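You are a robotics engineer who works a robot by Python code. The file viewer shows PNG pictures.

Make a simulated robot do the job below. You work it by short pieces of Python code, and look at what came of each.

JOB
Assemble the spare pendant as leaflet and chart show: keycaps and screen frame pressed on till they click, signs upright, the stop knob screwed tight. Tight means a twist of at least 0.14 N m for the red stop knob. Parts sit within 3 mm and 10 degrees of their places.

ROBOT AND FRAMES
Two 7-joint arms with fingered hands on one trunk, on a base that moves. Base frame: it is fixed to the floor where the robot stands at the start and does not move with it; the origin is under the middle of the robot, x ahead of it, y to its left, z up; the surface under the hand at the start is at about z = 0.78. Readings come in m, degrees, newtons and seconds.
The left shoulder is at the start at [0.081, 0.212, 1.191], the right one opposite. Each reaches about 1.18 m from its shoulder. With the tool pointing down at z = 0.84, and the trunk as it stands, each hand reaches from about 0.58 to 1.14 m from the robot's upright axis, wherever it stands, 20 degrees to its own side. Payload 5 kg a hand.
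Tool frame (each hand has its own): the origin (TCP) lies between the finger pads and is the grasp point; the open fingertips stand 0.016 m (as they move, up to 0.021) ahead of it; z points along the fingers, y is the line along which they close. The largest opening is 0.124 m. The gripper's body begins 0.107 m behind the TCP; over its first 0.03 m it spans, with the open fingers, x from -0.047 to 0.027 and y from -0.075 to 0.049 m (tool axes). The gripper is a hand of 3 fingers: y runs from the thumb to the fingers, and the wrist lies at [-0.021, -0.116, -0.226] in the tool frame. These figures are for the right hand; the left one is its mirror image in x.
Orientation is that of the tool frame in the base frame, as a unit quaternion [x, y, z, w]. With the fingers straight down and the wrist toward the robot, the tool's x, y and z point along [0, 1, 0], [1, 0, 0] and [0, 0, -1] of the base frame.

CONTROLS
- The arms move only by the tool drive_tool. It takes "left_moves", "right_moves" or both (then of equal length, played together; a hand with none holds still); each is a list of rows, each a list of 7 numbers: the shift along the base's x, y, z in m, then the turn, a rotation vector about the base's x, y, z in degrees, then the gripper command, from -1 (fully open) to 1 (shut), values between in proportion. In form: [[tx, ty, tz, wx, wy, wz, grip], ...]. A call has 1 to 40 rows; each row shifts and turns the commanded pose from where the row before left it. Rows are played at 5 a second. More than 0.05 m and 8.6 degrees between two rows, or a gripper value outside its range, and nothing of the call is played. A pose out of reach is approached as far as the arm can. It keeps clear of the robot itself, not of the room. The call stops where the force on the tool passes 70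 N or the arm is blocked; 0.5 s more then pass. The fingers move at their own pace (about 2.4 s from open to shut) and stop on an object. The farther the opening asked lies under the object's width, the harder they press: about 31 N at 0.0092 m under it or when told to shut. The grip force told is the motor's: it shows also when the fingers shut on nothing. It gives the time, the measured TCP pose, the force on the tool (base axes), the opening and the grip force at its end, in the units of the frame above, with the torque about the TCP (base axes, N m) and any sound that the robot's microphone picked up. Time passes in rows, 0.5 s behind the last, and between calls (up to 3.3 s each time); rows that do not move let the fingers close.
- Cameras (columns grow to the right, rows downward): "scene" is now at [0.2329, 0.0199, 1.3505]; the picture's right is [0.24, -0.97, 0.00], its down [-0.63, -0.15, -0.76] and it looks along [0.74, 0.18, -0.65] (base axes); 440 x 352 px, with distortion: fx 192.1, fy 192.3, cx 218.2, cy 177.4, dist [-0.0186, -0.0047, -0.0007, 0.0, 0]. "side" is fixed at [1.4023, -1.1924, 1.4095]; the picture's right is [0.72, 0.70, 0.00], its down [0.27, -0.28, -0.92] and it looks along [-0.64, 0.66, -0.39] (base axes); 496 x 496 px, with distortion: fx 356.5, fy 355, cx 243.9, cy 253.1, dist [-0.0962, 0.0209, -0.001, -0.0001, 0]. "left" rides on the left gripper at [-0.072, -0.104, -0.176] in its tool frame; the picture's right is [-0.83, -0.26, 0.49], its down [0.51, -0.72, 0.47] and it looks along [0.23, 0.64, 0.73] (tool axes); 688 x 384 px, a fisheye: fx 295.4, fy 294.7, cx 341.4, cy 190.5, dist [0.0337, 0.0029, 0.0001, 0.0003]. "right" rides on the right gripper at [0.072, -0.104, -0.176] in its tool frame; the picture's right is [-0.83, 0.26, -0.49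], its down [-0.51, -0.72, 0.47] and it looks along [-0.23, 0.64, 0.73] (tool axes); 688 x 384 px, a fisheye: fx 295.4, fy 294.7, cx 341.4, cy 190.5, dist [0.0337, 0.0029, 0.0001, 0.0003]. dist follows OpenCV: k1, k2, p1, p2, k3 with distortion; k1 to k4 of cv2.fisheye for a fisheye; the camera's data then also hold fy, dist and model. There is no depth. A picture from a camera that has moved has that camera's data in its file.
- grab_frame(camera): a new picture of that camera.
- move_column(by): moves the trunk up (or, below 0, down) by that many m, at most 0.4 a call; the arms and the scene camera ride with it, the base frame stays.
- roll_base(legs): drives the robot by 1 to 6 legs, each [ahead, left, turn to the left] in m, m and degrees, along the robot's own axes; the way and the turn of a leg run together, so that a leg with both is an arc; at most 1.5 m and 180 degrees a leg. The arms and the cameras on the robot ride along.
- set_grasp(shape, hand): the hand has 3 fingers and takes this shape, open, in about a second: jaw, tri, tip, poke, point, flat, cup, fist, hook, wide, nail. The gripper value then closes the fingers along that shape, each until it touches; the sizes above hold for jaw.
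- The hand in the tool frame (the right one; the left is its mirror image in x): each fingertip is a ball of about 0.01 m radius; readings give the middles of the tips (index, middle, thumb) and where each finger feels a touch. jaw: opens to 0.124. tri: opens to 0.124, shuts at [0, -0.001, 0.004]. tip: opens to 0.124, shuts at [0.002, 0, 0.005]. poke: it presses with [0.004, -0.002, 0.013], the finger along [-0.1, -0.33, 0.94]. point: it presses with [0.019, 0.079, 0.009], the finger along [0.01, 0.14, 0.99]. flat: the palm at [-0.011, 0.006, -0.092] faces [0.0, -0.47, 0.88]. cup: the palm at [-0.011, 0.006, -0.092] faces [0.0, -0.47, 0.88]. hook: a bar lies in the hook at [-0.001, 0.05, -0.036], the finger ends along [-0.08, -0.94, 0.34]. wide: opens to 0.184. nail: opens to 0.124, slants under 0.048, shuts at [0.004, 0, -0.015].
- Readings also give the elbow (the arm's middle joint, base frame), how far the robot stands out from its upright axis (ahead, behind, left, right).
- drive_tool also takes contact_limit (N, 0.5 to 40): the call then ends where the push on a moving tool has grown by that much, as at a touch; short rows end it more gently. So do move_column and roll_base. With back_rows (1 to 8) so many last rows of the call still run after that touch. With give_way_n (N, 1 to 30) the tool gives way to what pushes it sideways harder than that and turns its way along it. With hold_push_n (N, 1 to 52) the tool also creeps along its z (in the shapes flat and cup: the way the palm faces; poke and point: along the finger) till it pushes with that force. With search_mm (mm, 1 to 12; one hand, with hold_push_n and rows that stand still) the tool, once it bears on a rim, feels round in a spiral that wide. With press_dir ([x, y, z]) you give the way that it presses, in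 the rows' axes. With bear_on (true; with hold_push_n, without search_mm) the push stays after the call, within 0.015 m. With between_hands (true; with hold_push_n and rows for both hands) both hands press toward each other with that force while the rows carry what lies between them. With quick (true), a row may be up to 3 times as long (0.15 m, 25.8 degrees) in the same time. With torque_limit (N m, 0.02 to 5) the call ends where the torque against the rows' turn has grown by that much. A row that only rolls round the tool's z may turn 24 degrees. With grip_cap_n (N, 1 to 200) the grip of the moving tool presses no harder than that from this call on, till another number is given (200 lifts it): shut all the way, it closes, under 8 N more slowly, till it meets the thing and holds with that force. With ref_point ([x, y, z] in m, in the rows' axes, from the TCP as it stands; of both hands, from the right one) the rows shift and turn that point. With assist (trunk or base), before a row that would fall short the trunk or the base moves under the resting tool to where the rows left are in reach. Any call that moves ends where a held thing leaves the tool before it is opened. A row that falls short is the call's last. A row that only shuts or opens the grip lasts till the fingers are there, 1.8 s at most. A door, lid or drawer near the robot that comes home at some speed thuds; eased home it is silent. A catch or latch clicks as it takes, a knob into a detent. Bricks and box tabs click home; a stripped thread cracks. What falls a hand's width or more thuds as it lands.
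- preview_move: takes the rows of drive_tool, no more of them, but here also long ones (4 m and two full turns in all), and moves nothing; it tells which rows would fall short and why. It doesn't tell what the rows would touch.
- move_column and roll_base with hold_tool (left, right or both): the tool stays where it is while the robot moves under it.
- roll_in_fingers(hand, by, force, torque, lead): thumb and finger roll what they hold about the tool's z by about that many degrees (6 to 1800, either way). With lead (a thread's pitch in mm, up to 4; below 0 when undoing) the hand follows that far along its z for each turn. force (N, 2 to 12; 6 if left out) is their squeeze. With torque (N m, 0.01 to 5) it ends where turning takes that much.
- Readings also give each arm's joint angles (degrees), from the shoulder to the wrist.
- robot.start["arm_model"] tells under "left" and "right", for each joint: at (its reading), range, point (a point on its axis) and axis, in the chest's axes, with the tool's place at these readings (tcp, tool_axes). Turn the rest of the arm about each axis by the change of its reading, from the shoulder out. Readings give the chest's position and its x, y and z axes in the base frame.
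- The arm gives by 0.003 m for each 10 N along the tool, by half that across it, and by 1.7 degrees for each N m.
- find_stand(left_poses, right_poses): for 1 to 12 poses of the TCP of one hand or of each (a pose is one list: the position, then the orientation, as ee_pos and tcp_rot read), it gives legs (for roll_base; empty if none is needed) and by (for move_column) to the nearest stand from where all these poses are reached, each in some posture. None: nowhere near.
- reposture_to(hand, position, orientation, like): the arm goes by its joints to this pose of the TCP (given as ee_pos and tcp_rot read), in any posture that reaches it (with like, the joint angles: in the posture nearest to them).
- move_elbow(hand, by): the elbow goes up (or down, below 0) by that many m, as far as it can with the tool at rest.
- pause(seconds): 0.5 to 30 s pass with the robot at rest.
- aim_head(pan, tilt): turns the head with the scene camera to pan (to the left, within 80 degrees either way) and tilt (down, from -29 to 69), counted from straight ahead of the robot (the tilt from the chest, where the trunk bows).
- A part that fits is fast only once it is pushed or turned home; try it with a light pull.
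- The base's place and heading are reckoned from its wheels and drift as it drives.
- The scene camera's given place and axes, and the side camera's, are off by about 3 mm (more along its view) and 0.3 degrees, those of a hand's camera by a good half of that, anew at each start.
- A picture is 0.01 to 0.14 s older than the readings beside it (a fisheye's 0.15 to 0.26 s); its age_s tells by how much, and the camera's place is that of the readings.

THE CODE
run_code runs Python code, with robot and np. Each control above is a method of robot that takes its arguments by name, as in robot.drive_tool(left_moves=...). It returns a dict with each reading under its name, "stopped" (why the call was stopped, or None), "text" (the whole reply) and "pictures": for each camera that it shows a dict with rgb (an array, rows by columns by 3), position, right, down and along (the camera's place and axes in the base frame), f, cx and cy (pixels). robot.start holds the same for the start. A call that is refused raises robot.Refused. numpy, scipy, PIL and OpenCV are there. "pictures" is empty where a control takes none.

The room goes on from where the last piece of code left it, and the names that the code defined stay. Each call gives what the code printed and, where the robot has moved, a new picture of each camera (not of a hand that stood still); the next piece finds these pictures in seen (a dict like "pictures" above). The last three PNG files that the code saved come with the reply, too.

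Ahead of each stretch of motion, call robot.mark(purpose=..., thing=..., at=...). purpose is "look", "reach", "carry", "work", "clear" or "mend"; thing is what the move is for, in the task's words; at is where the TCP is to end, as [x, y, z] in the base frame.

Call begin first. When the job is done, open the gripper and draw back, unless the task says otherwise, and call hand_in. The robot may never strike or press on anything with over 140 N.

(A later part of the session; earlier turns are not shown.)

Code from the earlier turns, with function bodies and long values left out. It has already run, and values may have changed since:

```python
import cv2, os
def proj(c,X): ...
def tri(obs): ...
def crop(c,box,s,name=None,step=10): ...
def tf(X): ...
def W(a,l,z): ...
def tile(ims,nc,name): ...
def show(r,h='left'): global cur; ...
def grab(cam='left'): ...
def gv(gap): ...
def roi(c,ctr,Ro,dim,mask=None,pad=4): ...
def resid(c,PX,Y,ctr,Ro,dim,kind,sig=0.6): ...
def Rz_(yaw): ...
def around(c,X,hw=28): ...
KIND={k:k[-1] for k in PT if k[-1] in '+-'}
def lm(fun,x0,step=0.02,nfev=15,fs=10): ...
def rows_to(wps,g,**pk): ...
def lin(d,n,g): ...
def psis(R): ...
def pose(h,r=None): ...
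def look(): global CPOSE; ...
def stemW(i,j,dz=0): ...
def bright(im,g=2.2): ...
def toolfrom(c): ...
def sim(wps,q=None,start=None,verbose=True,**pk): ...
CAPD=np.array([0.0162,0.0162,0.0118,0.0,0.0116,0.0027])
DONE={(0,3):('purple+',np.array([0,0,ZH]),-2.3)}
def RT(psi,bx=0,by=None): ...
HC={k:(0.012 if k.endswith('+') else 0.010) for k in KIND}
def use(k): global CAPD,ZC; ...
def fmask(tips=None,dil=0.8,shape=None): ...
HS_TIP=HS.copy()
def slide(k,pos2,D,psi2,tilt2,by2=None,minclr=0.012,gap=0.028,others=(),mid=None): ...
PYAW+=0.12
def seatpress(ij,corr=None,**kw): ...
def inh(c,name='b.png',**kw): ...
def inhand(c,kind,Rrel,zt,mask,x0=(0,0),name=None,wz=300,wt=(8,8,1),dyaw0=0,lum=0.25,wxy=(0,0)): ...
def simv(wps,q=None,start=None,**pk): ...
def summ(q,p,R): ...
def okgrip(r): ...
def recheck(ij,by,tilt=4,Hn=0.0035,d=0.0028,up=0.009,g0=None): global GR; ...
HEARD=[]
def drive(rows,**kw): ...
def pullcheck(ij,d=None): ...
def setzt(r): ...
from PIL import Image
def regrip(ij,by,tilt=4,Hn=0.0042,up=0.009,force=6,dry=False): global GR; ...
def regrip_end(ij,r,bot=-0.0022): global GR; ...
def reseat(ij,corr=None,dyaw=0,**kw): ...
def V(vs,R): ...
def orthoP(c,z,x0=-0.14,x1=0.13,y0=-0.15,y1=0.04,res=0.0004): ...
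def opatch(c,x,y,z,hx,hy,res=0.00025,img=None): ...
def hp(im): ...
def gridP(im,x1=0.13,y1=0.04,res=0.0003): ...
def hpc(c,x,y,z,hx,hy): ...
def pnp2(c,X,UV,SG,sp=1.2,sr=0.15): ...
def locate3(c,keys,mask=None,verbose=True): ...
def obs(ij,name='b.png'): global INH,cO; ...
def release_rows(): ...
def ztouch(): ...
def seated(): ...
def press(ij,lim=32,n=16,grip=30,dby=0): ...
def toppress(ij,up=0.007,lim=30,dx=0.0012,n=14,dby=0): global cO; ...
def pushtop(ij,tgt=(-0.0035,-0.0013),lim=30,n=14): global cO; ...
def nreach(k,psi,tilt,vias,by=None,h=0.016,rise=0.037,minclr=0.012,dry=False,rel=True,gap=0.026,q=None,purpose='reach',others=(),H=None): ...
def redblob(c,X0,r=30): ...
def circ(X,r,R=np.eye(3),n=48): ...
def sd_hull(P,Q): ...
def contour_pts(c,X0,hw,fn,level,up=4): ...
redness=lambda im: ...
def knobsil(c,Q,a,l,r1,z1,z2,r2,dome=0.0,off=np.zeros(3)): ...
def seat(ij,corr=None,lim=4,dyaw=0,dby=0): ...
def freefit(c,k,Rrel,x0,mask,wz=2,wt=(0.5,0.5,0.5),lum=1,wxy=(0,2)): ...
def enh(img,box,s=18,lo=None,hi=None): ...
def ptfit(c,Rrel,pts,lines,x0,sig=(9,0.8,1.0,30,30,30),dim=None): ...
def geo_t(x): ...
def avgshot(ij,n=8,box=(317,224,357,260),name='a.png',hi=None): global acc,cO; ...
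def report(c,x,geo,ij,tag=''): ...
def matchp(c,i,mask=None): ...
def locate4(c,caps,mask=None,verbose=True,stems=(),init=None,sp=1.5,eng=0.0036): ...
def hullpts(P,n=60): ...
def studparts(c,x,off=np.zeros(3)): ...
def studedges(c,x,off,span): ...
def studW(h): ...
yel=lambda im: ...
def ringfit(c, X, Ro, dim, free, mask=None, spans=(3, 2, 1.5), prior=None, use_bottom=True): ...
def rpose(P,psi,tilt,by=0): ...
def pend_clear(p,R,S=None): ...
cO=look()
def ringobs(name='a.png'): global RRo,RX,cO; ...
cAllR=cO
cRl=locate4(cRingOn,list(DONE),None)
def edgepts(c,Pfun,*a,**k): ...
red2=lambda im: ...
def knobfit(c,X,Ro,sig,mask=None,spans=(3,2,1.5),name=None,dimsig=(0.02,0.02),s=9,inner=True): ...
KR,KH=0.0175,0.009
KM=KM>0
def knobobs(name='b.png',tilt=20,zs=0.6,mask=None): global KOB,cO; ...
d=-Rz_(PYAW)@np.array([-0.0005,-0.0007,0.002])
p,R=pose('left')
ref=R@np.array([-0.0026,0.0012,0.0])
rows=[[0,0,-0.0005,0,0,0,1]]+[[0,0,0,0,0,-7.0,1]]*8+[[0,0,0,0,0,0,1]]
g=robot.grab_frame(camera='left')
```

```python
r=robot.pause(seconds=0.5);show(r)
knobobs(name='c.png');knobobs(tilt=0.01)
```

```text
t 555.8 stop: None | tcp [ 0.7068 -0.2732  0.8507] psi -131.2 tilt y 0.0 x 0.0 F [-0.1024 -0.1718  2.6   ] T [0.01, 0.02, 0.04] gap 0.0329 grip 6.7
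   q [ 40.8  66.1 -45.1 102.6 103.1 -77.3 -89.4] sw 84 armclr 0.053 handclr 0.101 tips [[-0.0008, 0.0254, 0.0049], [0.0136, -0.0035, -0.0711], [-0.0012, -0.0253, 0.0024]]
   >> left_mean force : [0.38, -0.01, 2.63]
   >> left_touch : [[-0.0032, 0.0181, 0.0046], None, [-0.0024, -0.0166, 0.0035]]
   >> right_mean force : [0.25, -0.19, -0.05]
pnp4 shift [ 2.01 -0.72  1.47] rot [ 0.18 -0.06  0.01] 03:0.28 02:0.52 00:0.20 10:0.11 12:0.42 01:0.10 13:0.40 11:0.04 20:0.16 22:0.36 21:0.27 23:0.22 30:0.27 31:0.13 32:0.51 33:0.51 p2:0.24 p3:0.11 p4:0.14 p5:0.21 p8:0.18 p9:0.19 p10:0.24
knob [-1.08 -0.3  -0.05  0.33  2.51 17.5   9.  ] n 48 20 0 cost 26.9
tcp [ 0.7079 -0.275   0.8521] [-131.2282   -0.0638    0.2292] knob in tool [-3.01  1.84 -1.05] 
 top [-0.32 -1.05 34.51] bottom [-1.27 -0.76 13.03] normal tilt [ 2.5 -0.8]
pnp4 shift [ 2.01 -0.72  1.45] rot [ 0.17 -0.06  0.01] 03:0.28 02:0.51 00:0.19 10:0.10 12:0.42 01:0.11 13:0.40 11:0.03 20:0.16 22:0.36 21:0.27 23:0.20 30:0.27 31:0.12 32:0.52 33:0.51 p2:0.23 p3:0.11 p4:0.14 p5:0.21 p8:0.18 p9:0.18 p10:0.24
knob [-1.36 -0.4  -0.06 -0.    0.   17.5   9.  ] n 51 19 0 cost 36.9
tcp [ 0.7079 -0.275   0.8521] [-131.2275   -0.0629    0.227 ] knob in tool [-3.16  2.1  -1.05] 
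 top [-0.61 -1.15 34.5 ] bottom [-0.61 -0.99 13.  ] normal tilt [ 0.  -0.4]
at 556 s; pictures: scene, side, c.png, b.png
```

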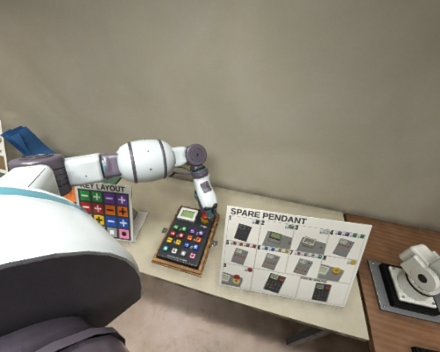

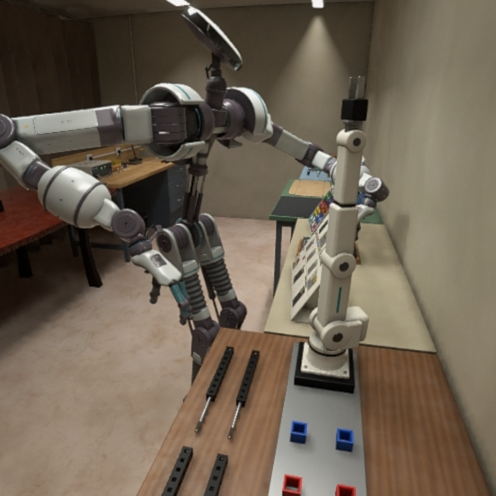

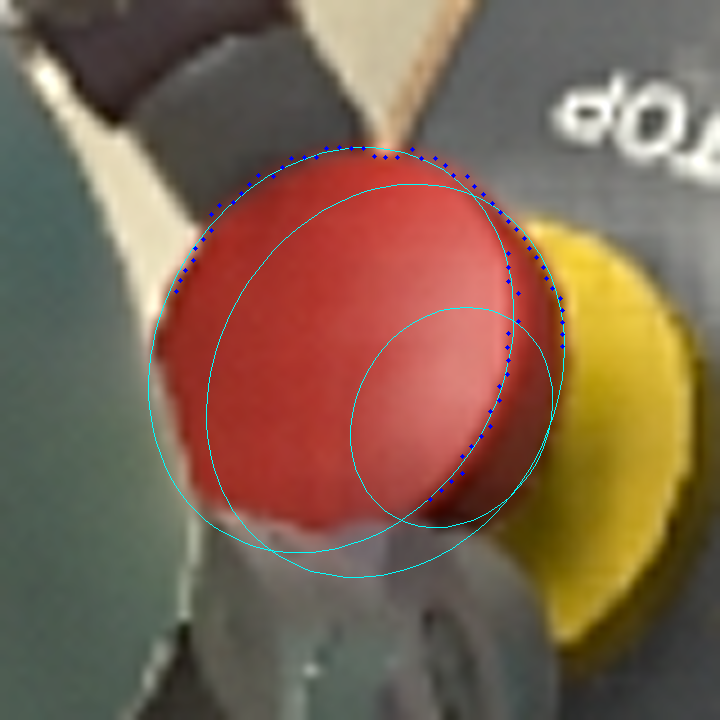

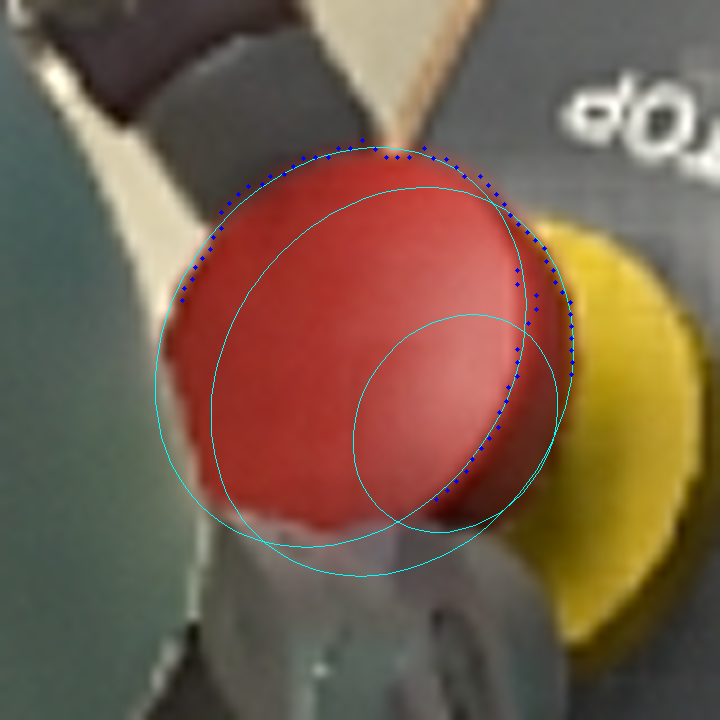

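```python
r=robot.roll_in_fingers(hand='left',by=360,force=7,torque=0.19,lead=1.5);show(r);print(r['text'][:200])
if r.get('heard'): HEARD.append((r['time_s'],r['heard']))
def knobfree(name='b.png',h0=34):
    global cO
    cO=locate4(look(),list(DONE),fmask(dil=2)|KM,verbose=False);p,R=toolfrom(cO)
    m=KM|fmask(dil=2)&False
    x,Xc,Rr,im=knobfit(cO,studW(h0/1000),np.eye(3),(0.25,0.25,6,0.01,0.01),m,spans=(4,3,2,1.5),name=name,inner=False)
    print('tcp',tf(p),psis(R),'knob top',np.round(1000*Rz_(PYAW).T@(Xc-studW(0)),2),'in tool',np.round(1000*R.T@(Xc-p),2));return Xc
knobfree()
```

```text
t 578.2 stop: None | tcp [ 0.7075 -0.2738  0.8477] psi -131.1 tilt y -0.1 x 0.2 F [-0.223   0.0165 -0.7   ] T [-0.02, -0.02, 0.0] gap 0.0403 grip 0.2
   q [ 40.7  65.9 -45.1 102.4 102.9 -77.2 -89.5] sw 83 armclr 0.051 handclr 0.102 tips [[-0.0017, 0.0286, 0.005], [0.013, -0.0038, -0.0611], [-0.0001, -0.0304, 0.0027]]
   >> fingers rolled : 358.0
   >> strokes : 11
time_s: 578.2
left_ee_pos: [0.7479, 0.1271, 0.8477]
left_tcp_rot: [0.996, -0.09, -0.001, -0.002]
left_contact_force: [-0.2, -0.1, -0.7]
left_wrist_torque: [-0.02, -0.02, 0.0]
left_finger_gap: 0.0403
l
knob [-0.25  0.02 -0.27  0.    0.   17.5   9.  ] n 45 22 0 cost 30.8
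tcp [ 0.7069 -0.2726  0.8489] [-131.1531   -0.1724    0.2613] knob top [-0.25  0.02 33.73] in tool [-1.33  2.05 -3.39]
at 578 s; pictures: scene, left, side, b.png
```

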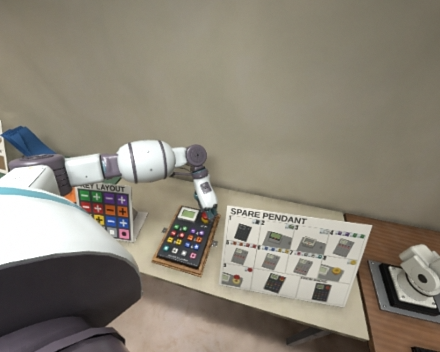

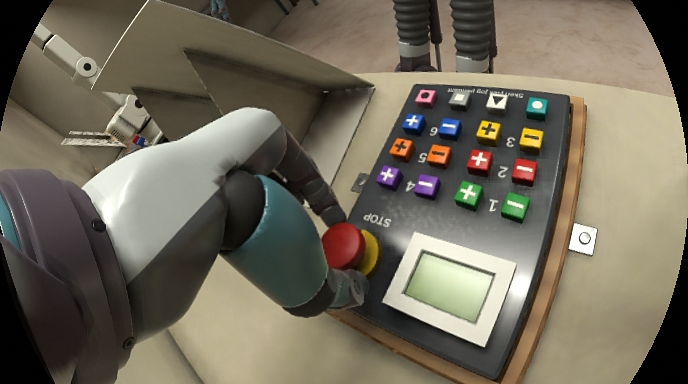

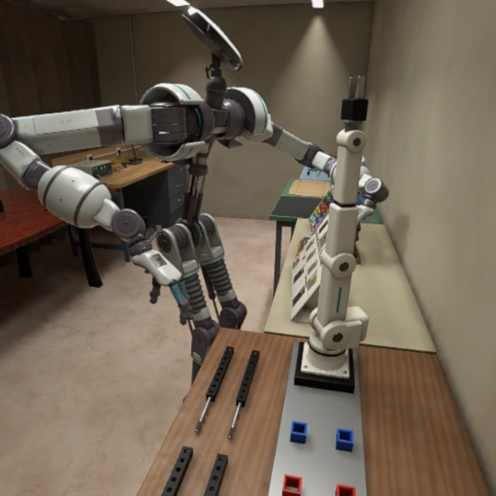

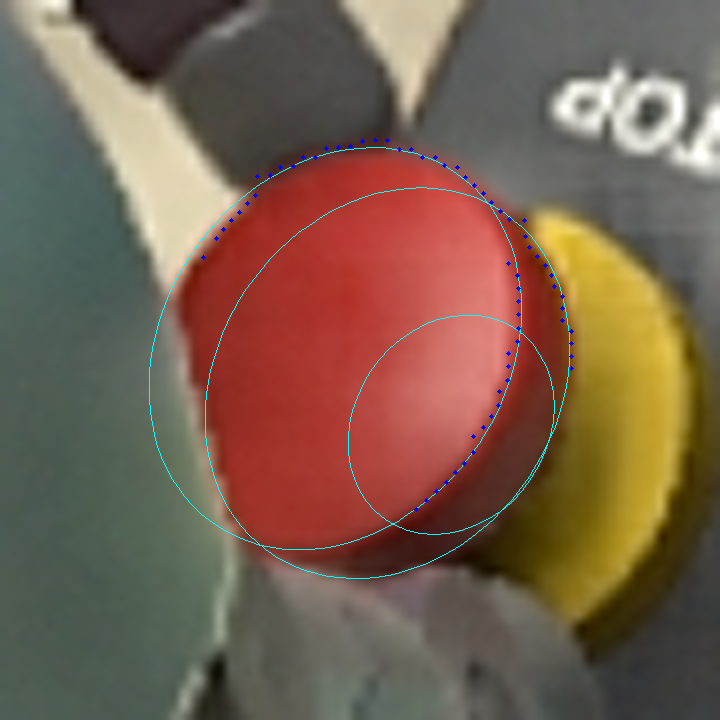

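```python
r=robot.roll_in_fingers(hand='left',by=900,force=7,torque=0.19,lead=1.2);show(r)
if r.get('heard'): HEARD.append((r['time_s'],r['heard']))
knobfree(h0=30.5)
```

```text
t 626.6 stop: the twist at the wrist rose to the torque asked for | tcp [ 0.7035 -0.273   0.8498] psi -176.5 tilt y -0.2 x -0.4 F [-0.1371 -0.0347  0.5   ] T [-0.01, 0.03, 0.0] gap 0.0404 grip 0.0
   q [  50.1   57.2  -51.9   98.9   94.5 -104.4 -120.1] sw 77 armclr 0.054 handclr 0.099 tips [[-0.0004, 0.0309, 0.0051], [0.0121, -0.005, -0.0576], [-0.001, -0.0311, 0.0031]]
   >> left_mean force : [-0.27, 0.02, -0.02]
   >> right_mean force : [-0.03, 0.02, -0.07]
   >> fingers rolled : 531.0
   >> strokes : 16
knob [ 0.01 -0.08  0.51 -0.   -0.   17.5   9.  ] n 48 17 0 cost 25.6
tcp [ 0.7051 -0.2752  0.8514] [-176.5011   -0.0517   -0.4502] knob top [ 0.01 -0.08 31.01] in tool [-1.79  0.18  1.83]
at 627 s; pictures: scene, left, side, b.png
```

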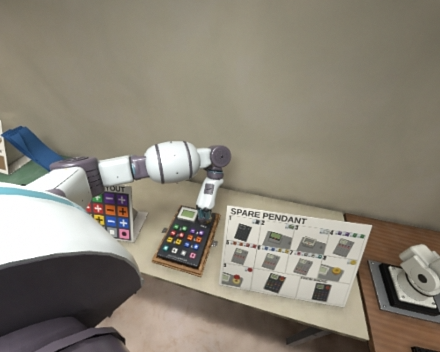

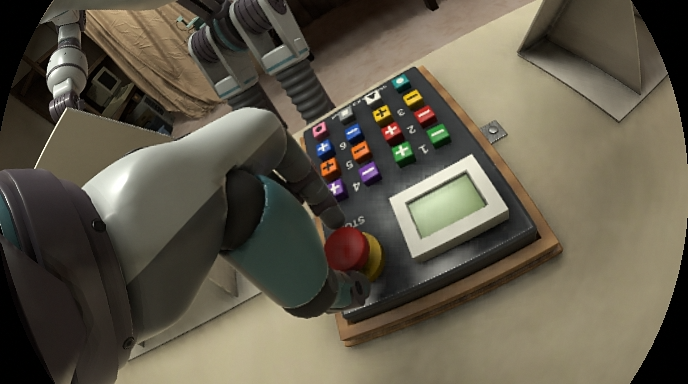

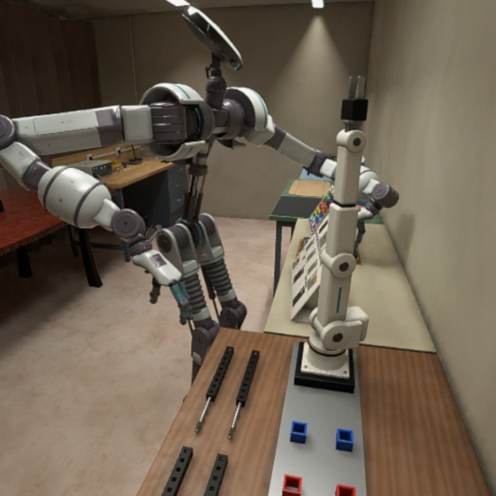

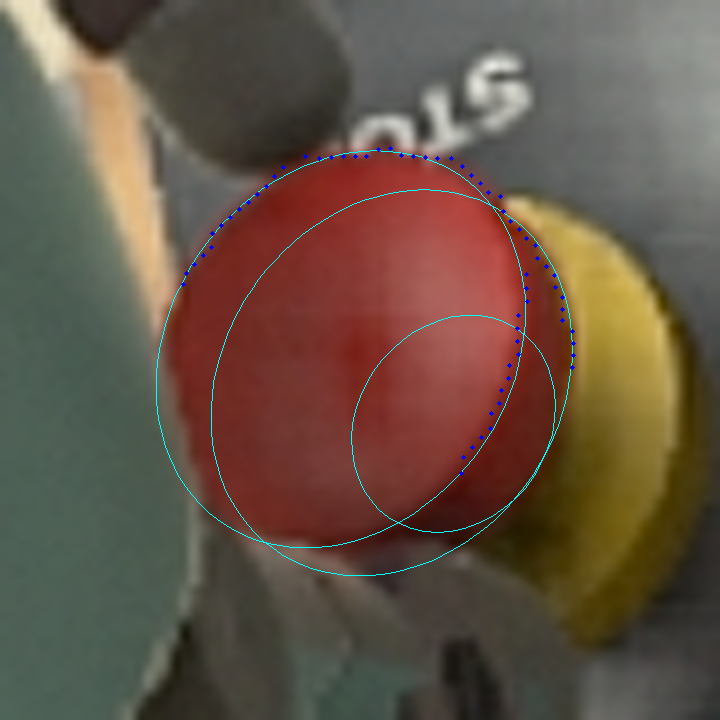

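```python
p,R=pose('left');ref=R@np.array([-0.0018,0.0002,0.0]);g=gv(0.043)
robot.mark(purpose='work',thing='red stop knob',at=(p-[0,0,0.002]).tolist())
r=drive([[0,0,-0.0005,0,0,7.0,g]]*4+[[0,0,0,0,0,0,1]]*3,grip_cap_n=11,ref_point=ref.tolist())
T0=np.array(r['left_wrist_torque']);psi0=psis(pose('left')[1])[0]
if r['stopped'] is None and r['left_touch'][0] is not None and r['left_touch'][2] is not None:
    p,R=pose('left');ref=R@np.array([-0.0018,0.0002,0.0])
    r=drive([[0,0,0,0,0,-1.5,1]]*30,ref_point=ref.tolist(),torque_limit=0.18)
    print('turned',psis(pose('left')[1])[0]-psi0,'torque before',T0,'after',r['left_wrist_torque'])
```

```text
t 629.7 stop: None | tcp [ 0.7034 -0.2727  0.8466] psi -148.6 tilt y 0.2 x -0.4 F [-1.2157 -0.6723  0.3   ] T [-0.06, 0.04, 0.03] gap 0.0283 grip 11.3
   q [  43.5   61.8  -45.7  100.   100.6  -89.4 -101.7] sw 79 armclr 0.051 handclr 0.099 tips [[-0.0025, 0.0236, 0.0054], [0.0131, -0.0053, -0.0684], [-0.0003, -0.0267, 0.0032]]
   >> left_mean force : [-0.01, -1.07, 1.22]
   >> left_touch : [[-0.002, 0.0171, 0.0054], None, [0.0002, -0.0181, 0.0039]]
   >> right_mean force : [0.1, 0.05, 0.07]
   >> left joints allow a turn about the tool's z of : [100.0, -200.0]
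t 631.8 stop: stopped in row 6 (left hand): the torque grew by the amount asked; the commanded pose is now the measured one | tcp [ 0.7061 -0.2726  0.8496] psi -155.7 tilt y 0.1 x -0.6 F [0.2048 0.3436 0.3   ] T [-0.04, 0.0, 0.2] gap 0.0282 grip 11.3
   q [  45.2   60.2  -46.9   99.1   99.4  -94.  -106.4] sw 78 armclr 0.053 handclr 0.099 tips [[-0.001, 0.0242, 0.0053], [0.013, -0.0032, -0.0711], [-0.0021, -0.026, 0.0028]]
   >> left_touch : [[-0.003, 0.0169, 0.006], None, [-0.0024, -0.0178, 0.0041]]
   >> left joints allow a turn about the tool's z of : [90.0, -210.0]
   >> stopped in row 6 (left hand) : the torque grew by the amount asked; the commanded pose is now the measured one
turned -7.145791716024348 torque before [-0.06  0.04  0.03] after [-0.04, 0.0, 0.2]
at 632 s; pictures: scene, left, side
```

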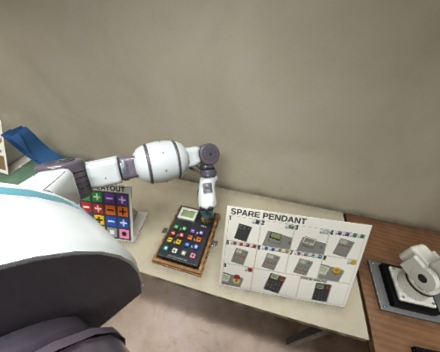

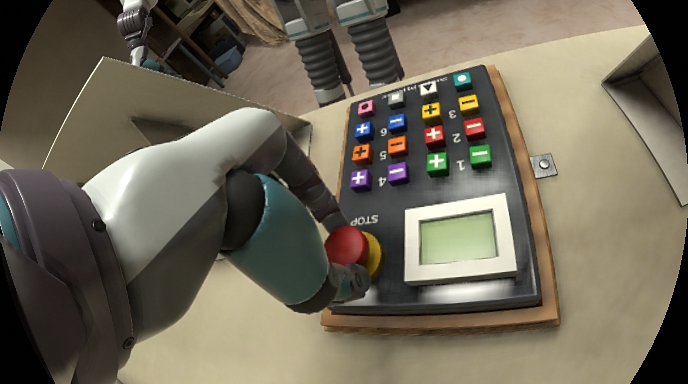

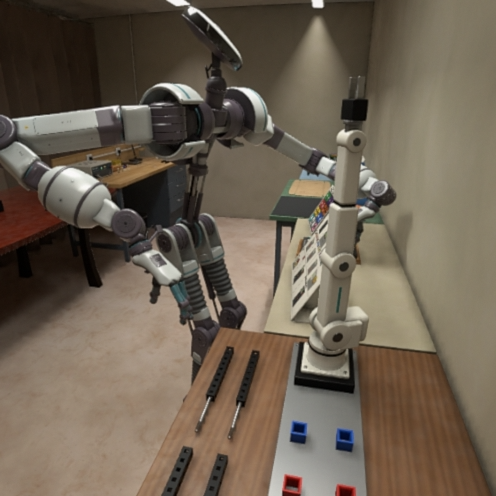

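```python
p0,R0=pose('left');HS=HS_TIP.copy();HS[[6,8],1]+=[0.03,0.04];HS[[10,11],1]-=[0.025,0.04]
pe=W(0.70,-0.245,0.95);Re=RT(-135,0,0);wps=[(p0+[0,0,0.045],R0),(pe,Re)]
q,s_,cl=sim(wps);assert cl>0.025
robot.mark(purpose='clear',thing='red stop knob',at=pe.tolist())
rows=rows_to(wps,-1,vmax=0.025);g=gv(0.05)
rows[0][6]=g;rows[1][6]=g
r=drive([[0,0,0,0,0,0,g]]+rows+lin([0,0,0],2,-1))
cF=look();Image.fromarray(bright(cF['rgb'],1.2)).resize((1376,768),Image.LANCZOS).save('a.png');print(HEARD)
```

```text
rows 7 arm 0.056(wall,row 1) hand 0.075(leaf,row 6) jointmargin 19(j6) maxdq 5 min|q6| 84 sw_end 84 qend [ 43.  72. -40. 108. 109. -84. -89.]
t 635.2 stop: None | tcp [ 0.6987 -0.2467  0.9494] psi -135.2 tilt y 0.2 x -0.3 F [-0.2742 -0.0694 -0.9   ] T [0.02, 0.01, 0.0] gap 0.1134 grip 0.0
   q [ 42.   72.  -38.8 108.3 109.4 -84.6 -89.2] sw 83 armclr 0.081 handclr 0.073 tips [[0.0012, 0.0673, 0.0042], [0.0129, -0.0055, -0.0573], [-0.0007, -0.071, 0.0018]]
   >> left_mean force : [-0.61, -0.15, 0.17]
   >> right_mean force : [0.02, 0.09, 0.08]
   >> left joints allow a turn about the tool's z of : [110.0, -70.0]
[(335.3, 'pop'), (348.0, 'snap'), (365.0, 'snap'), (381.9, 'snap'), (401.1, 'snap'), (428.6, 'snap'), (443.1, 'snap'), (461.7, 'snap'), (479.2, 'snap'), (498.7, 'snap'), (518.8, 'snap')]
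at 635 s; pictures: scene, left, side, a.png
```

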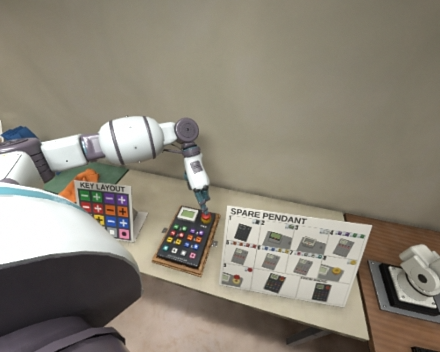

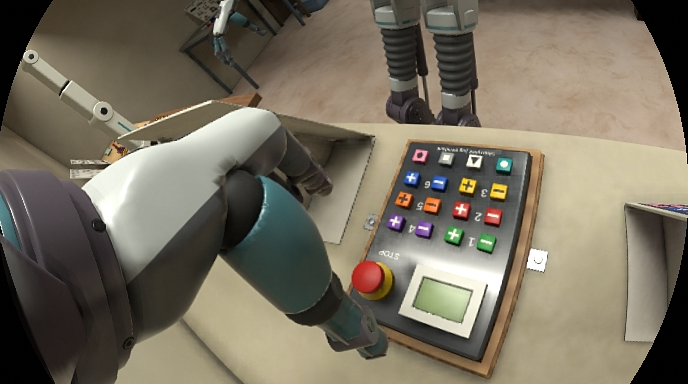

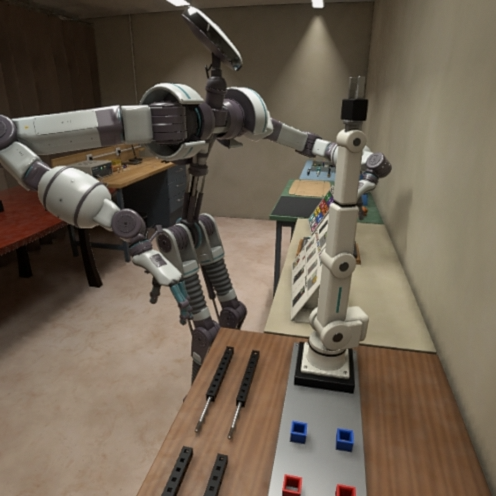

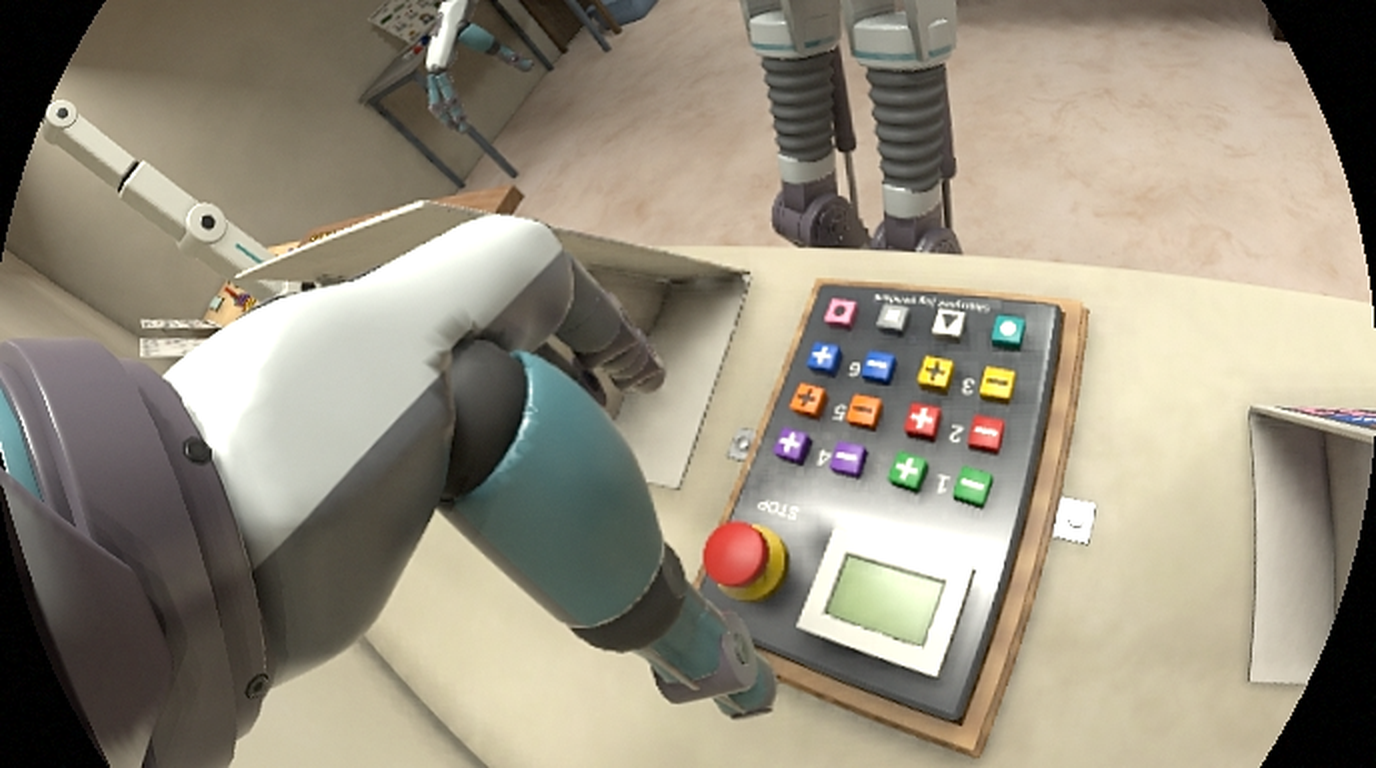

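```python
cFl=locate4(cF,list(DONE),None)
VW=[cAllR,cRl,cFl,cO]
for ij in sorted(DONE):
    k=DONE[ij][0];use(k);P=stemW(*ij,HC[k]-0.0036);obs_=[];yw=[]
    for c_v in VW:
        u=proj(c_v,P)
        if not(20<u[0]<668 and 15<u[1]<369) or np.hypot(u[0]-341,u[1]-190)>320 or KM[int(u[1]),int(u[0])] or (c_v is cO and ij==(0,3)): continue
        PX,Y=roi(c_v,P,Rz_(PYAW),CAPD,None,3)
        x,e,s=lm(lambda x:resid(c_v,PX,Y,P+W(x[0]/1000,x[1]/1000,0),Rz_(PYAW+x[2]),CAPD,KIND[k]),[0,0,0],nfev=15)
        obs_.append((c_v,proj(c_v,P+W(x[0]/1000,x[1]/1000,0))));yw.append(x[2])
    dz=[]
    for c_v,uv in obs_:
        j=(proj(c_v,P+[0,0,0.001])-proj(c_v,P));dz.append((j@(uv-proj(c_v,P)),j@j))
    dz=np.array(dz);X,_=tri(obs_);print(ij,'%-8s'%k,'dz %.2f'%(dz[:,0].sum()/dz[:,1].sum()),'tri',np.round(1000*Rz_(PYAW).T@(X-P),1),'yaw %.1f'%np.median(yw),len(obs_))
x,Xc,Rr,im=knobfit(cFl,studW(0.0305),np.eye(3),(0.3,0.3,6,5,5),None,spans=(3,2,1.5),inner=False);print('knob top',1000*Rz_(PYAW).T@(Xc-studW(0)))
a=orthoP(cFl,0.004,res=0.0004)
sc=robot.grab_frame(camera='scene')['pictures']['scene']
ch=cv2.resize(sc['rgb'][175:250,65:145],None,fx=8,fy=8,interpolation=cv2.INTER_CUBIC)
o=np.zeros((680,1130,3),np.uint8);o[:a.shape[0],:a.shape[1]]=bright(a,1.2)[:680];o[:600,490:1130]=ch;Image.fromarray(o).save('a.png')
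Image.fromarray(cv2.resize(sc['rgb'][200:312,215:380],None,fx=7,fy=7,interpolation=cv2.INTER_CUBIC)).save('b.png')
```

```text
pnp4 shift [ 0.15 -1.94  1.3 ] rot [ 0.11 -0.05  0.05] 03:0.34 02:0.44 00:0.26 10:0.19 12:0.37 01:0.28 13:0.33 11:0.11 20:0.16 22:0.26 21:0.25 23:0.25 30:0.31 31:0.09 32:0.40 33:0.32 p2:0.08 p3:0.24 p4:0.13 p5:0.23 p6:1.25 p8:0.19 p9:0.14 p10:0.29
(0, 0) green-   dz -0.10 tri [ 0.   0.2 -0.1] yaw -4.4 3
(0, 1) green+   dz -0.09 tri [-0.1  0.1 -0.2] yaw -5.6 4
(0, 2) purple-  dz -0.30 tri [-0.2  0.1 -0.6] yaw 0.9 4
(0, 3) purple+  dz -0.25 tri [-0.1  0.1 -0.3] yaw -2.5 3
(1, 0) red-     dz -0.01 tri [-0.   0.1 -0. ] yaw -0.7 3
(1, 1) red+     dz -0.07 tri [ 0.   0.1 -0. ] yaw -0.4 4
(1, 2) orange-  dz -0.40 tri [-0.   0.1 -0.4] yaw -0.5 4
(1, 3) orange+  dz -0.40 tri [ 0.   0.  -0.3] yaw -3.4 4
(2, 0) yellow-  dz -0.11 tri [0.3 0.  0.2] yaw -1.4 3
(2, 1) yellow+  dz -0.25 tri [ 0.2  0.1 -0. ] yaw -3.2 4
(2, 2) blue-    dz -0.19 tri [-0.1  0.1 -0.3] yaw -2.3 4
(2, 3) blue+    dz -0.18 tri [0.2 0.1 0. ] yaw -1.4 4
(3, 0) teal     dz -0.32 tri [0.4 0.1 0. ] yaw -1.9 3
(3, 1) white    dz -0.07 tri [0.2 0.  0.1] yaw -2.1 4
(3, 2) gray     dz -0.59 tri [ 0.1  0.1 -0.4] yaw -3.4 4
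(3, 3) pink     dz -0.39 tri [ 0.4  0.1 -0. ] yaw -1.5 4
knob [-0.04 -0.07  2.67  9.11  0.03 17.5   9.  ] n 87 4 0 cost 24.6
knob top [-0.0384 -0.073  33.1742]
at 637 s; pictures: a.png, b.png
```

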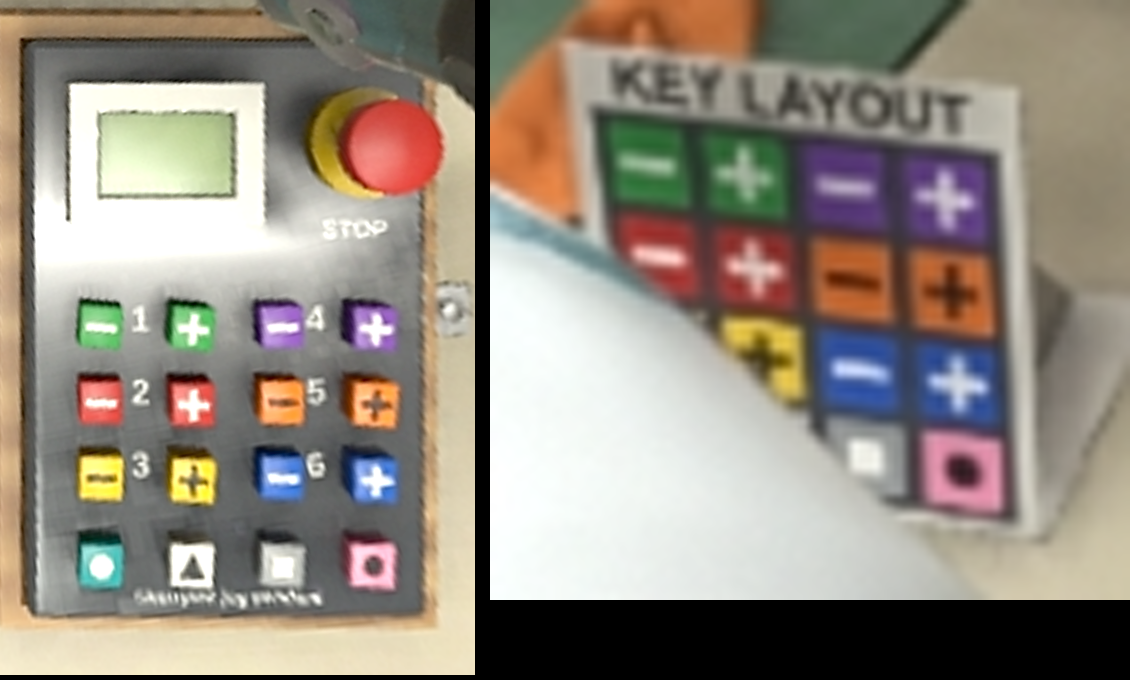

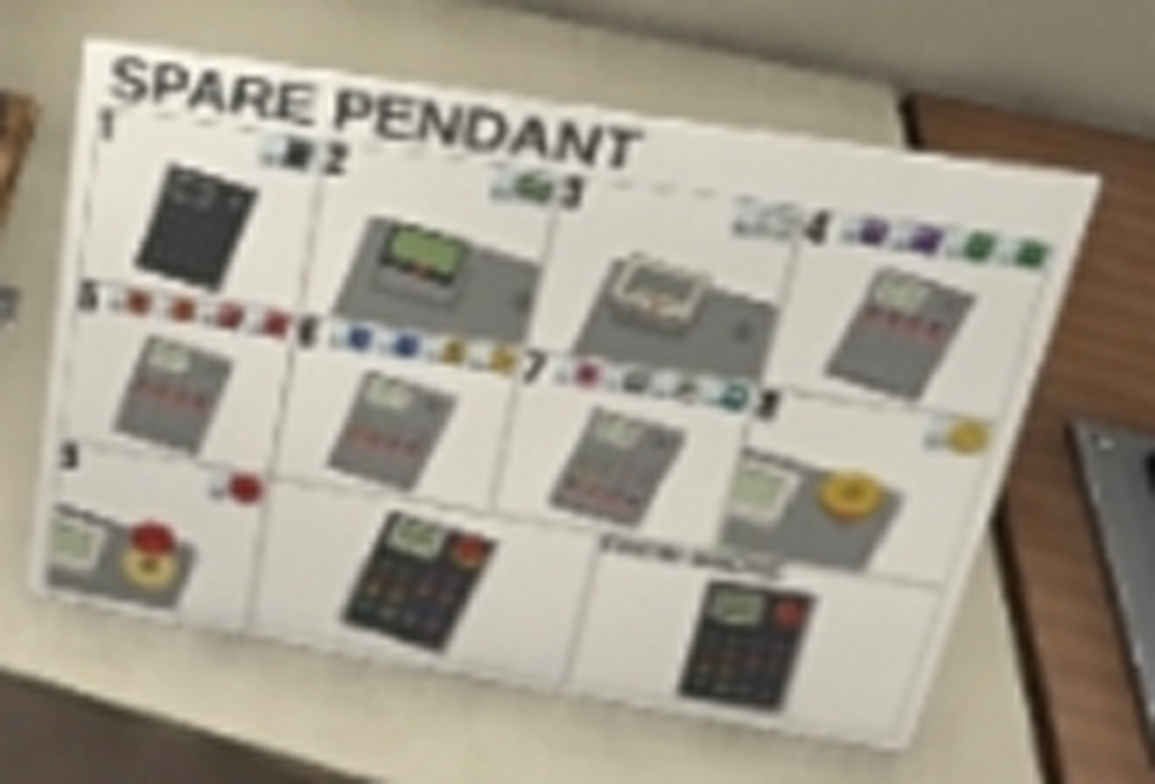

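```python
accF=np.mean([grab()['rgb'].astype(np.float32) for _ in range(6)],0);cFa=dict(cFl);cFa['rgb']=np.round(accF).astype(np.uint8)
x,Xa,Rr,im1=knobfit(cFa,studW(0.0305),np.eye(3),(0.3,0.3,6,0.01,0.01),None,spans=(3,2,1.5),inner=False);print('upright: top',1000*Rz_(PYAW).T@(Xa-studW(0)))
x,Xb,Rr,im2=knobfit(cO,studW(0.0305),np.eye(3),(0.3,0.3,6,0.01,0.01),KM,spans=(3,2,1.5),inner=False);print('upright: top',1000*Rz_(PYAW).T@(Xb-studW(0)))
# free fit, two views triangulated through the head's middle
o_=[]
for c_v,m_ in ((cFa,None),(cO,KM)):
    x,Xc,Rr,_=knobfit(c_v,studW(0.0305),np.eye(3),(5,5,0.01,0.01,0.01),m_,spans=(3,2,1.5),inner=False);o_.append((c_v,proj(c_v,Xc-[0,0,KH/2])))
print('head middle',1000*Rz_(PYAW).T@(tri(o_)[0]-studW(0)))
big=crop(bright(cFa['rgb'],1.2),around(cFa,studW(0.02),30),12,None,0)
tile([im1,big],2,'a.png')
sd=robot.grab_frame(camera='scene')['pictures']['scene']
Image.fromarray(cv2.resize(sd['rgb'][195:285,145:235],None,fx=9,fy=9,interpolation=cv2.INTER_CUBIC)).save('b.png')
```

```text
knob [-0.42 -0.06 -0.14  0.    0.   17.5   9.  ] n 93 17 0 cost 35.9
upright: top [-0.4226 -0.0624 30.3587]
knob [ 0.01 -0.09  0.5  -0.   -0.   17.5   9.  ] n 48 16 0 cost 25.4
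upright: top [ 0.0076 -0.0898 30.9971]
knob [-0.47  0.01 -0.    0.    0.   17.5   9.  ] n 93 17 0 cost 33.7
knob [-0.3  -0.28 -0.   -0.   -0.   17.5   9.  ] n 46 17 0 cost 22.8
head middle [-0.5319 -0.3784 25.4973]
at 641 s; pictures: a.png, b.png
```

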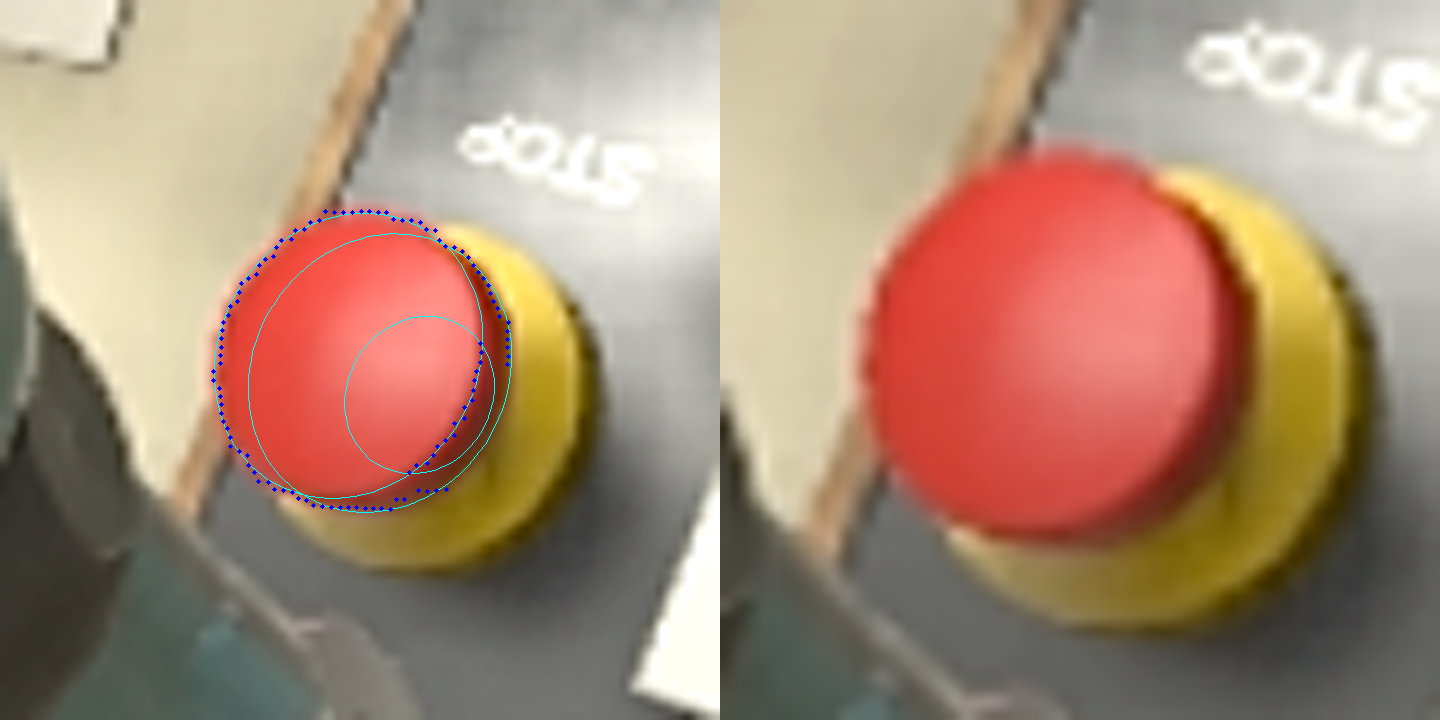

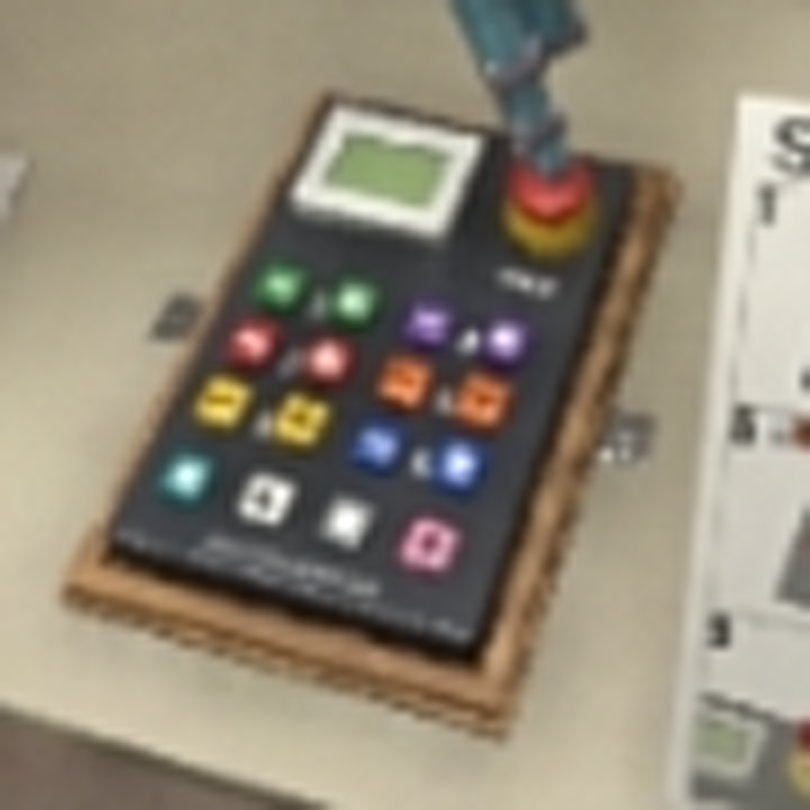

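Request:
hand_in()

```text
Handed in.
```

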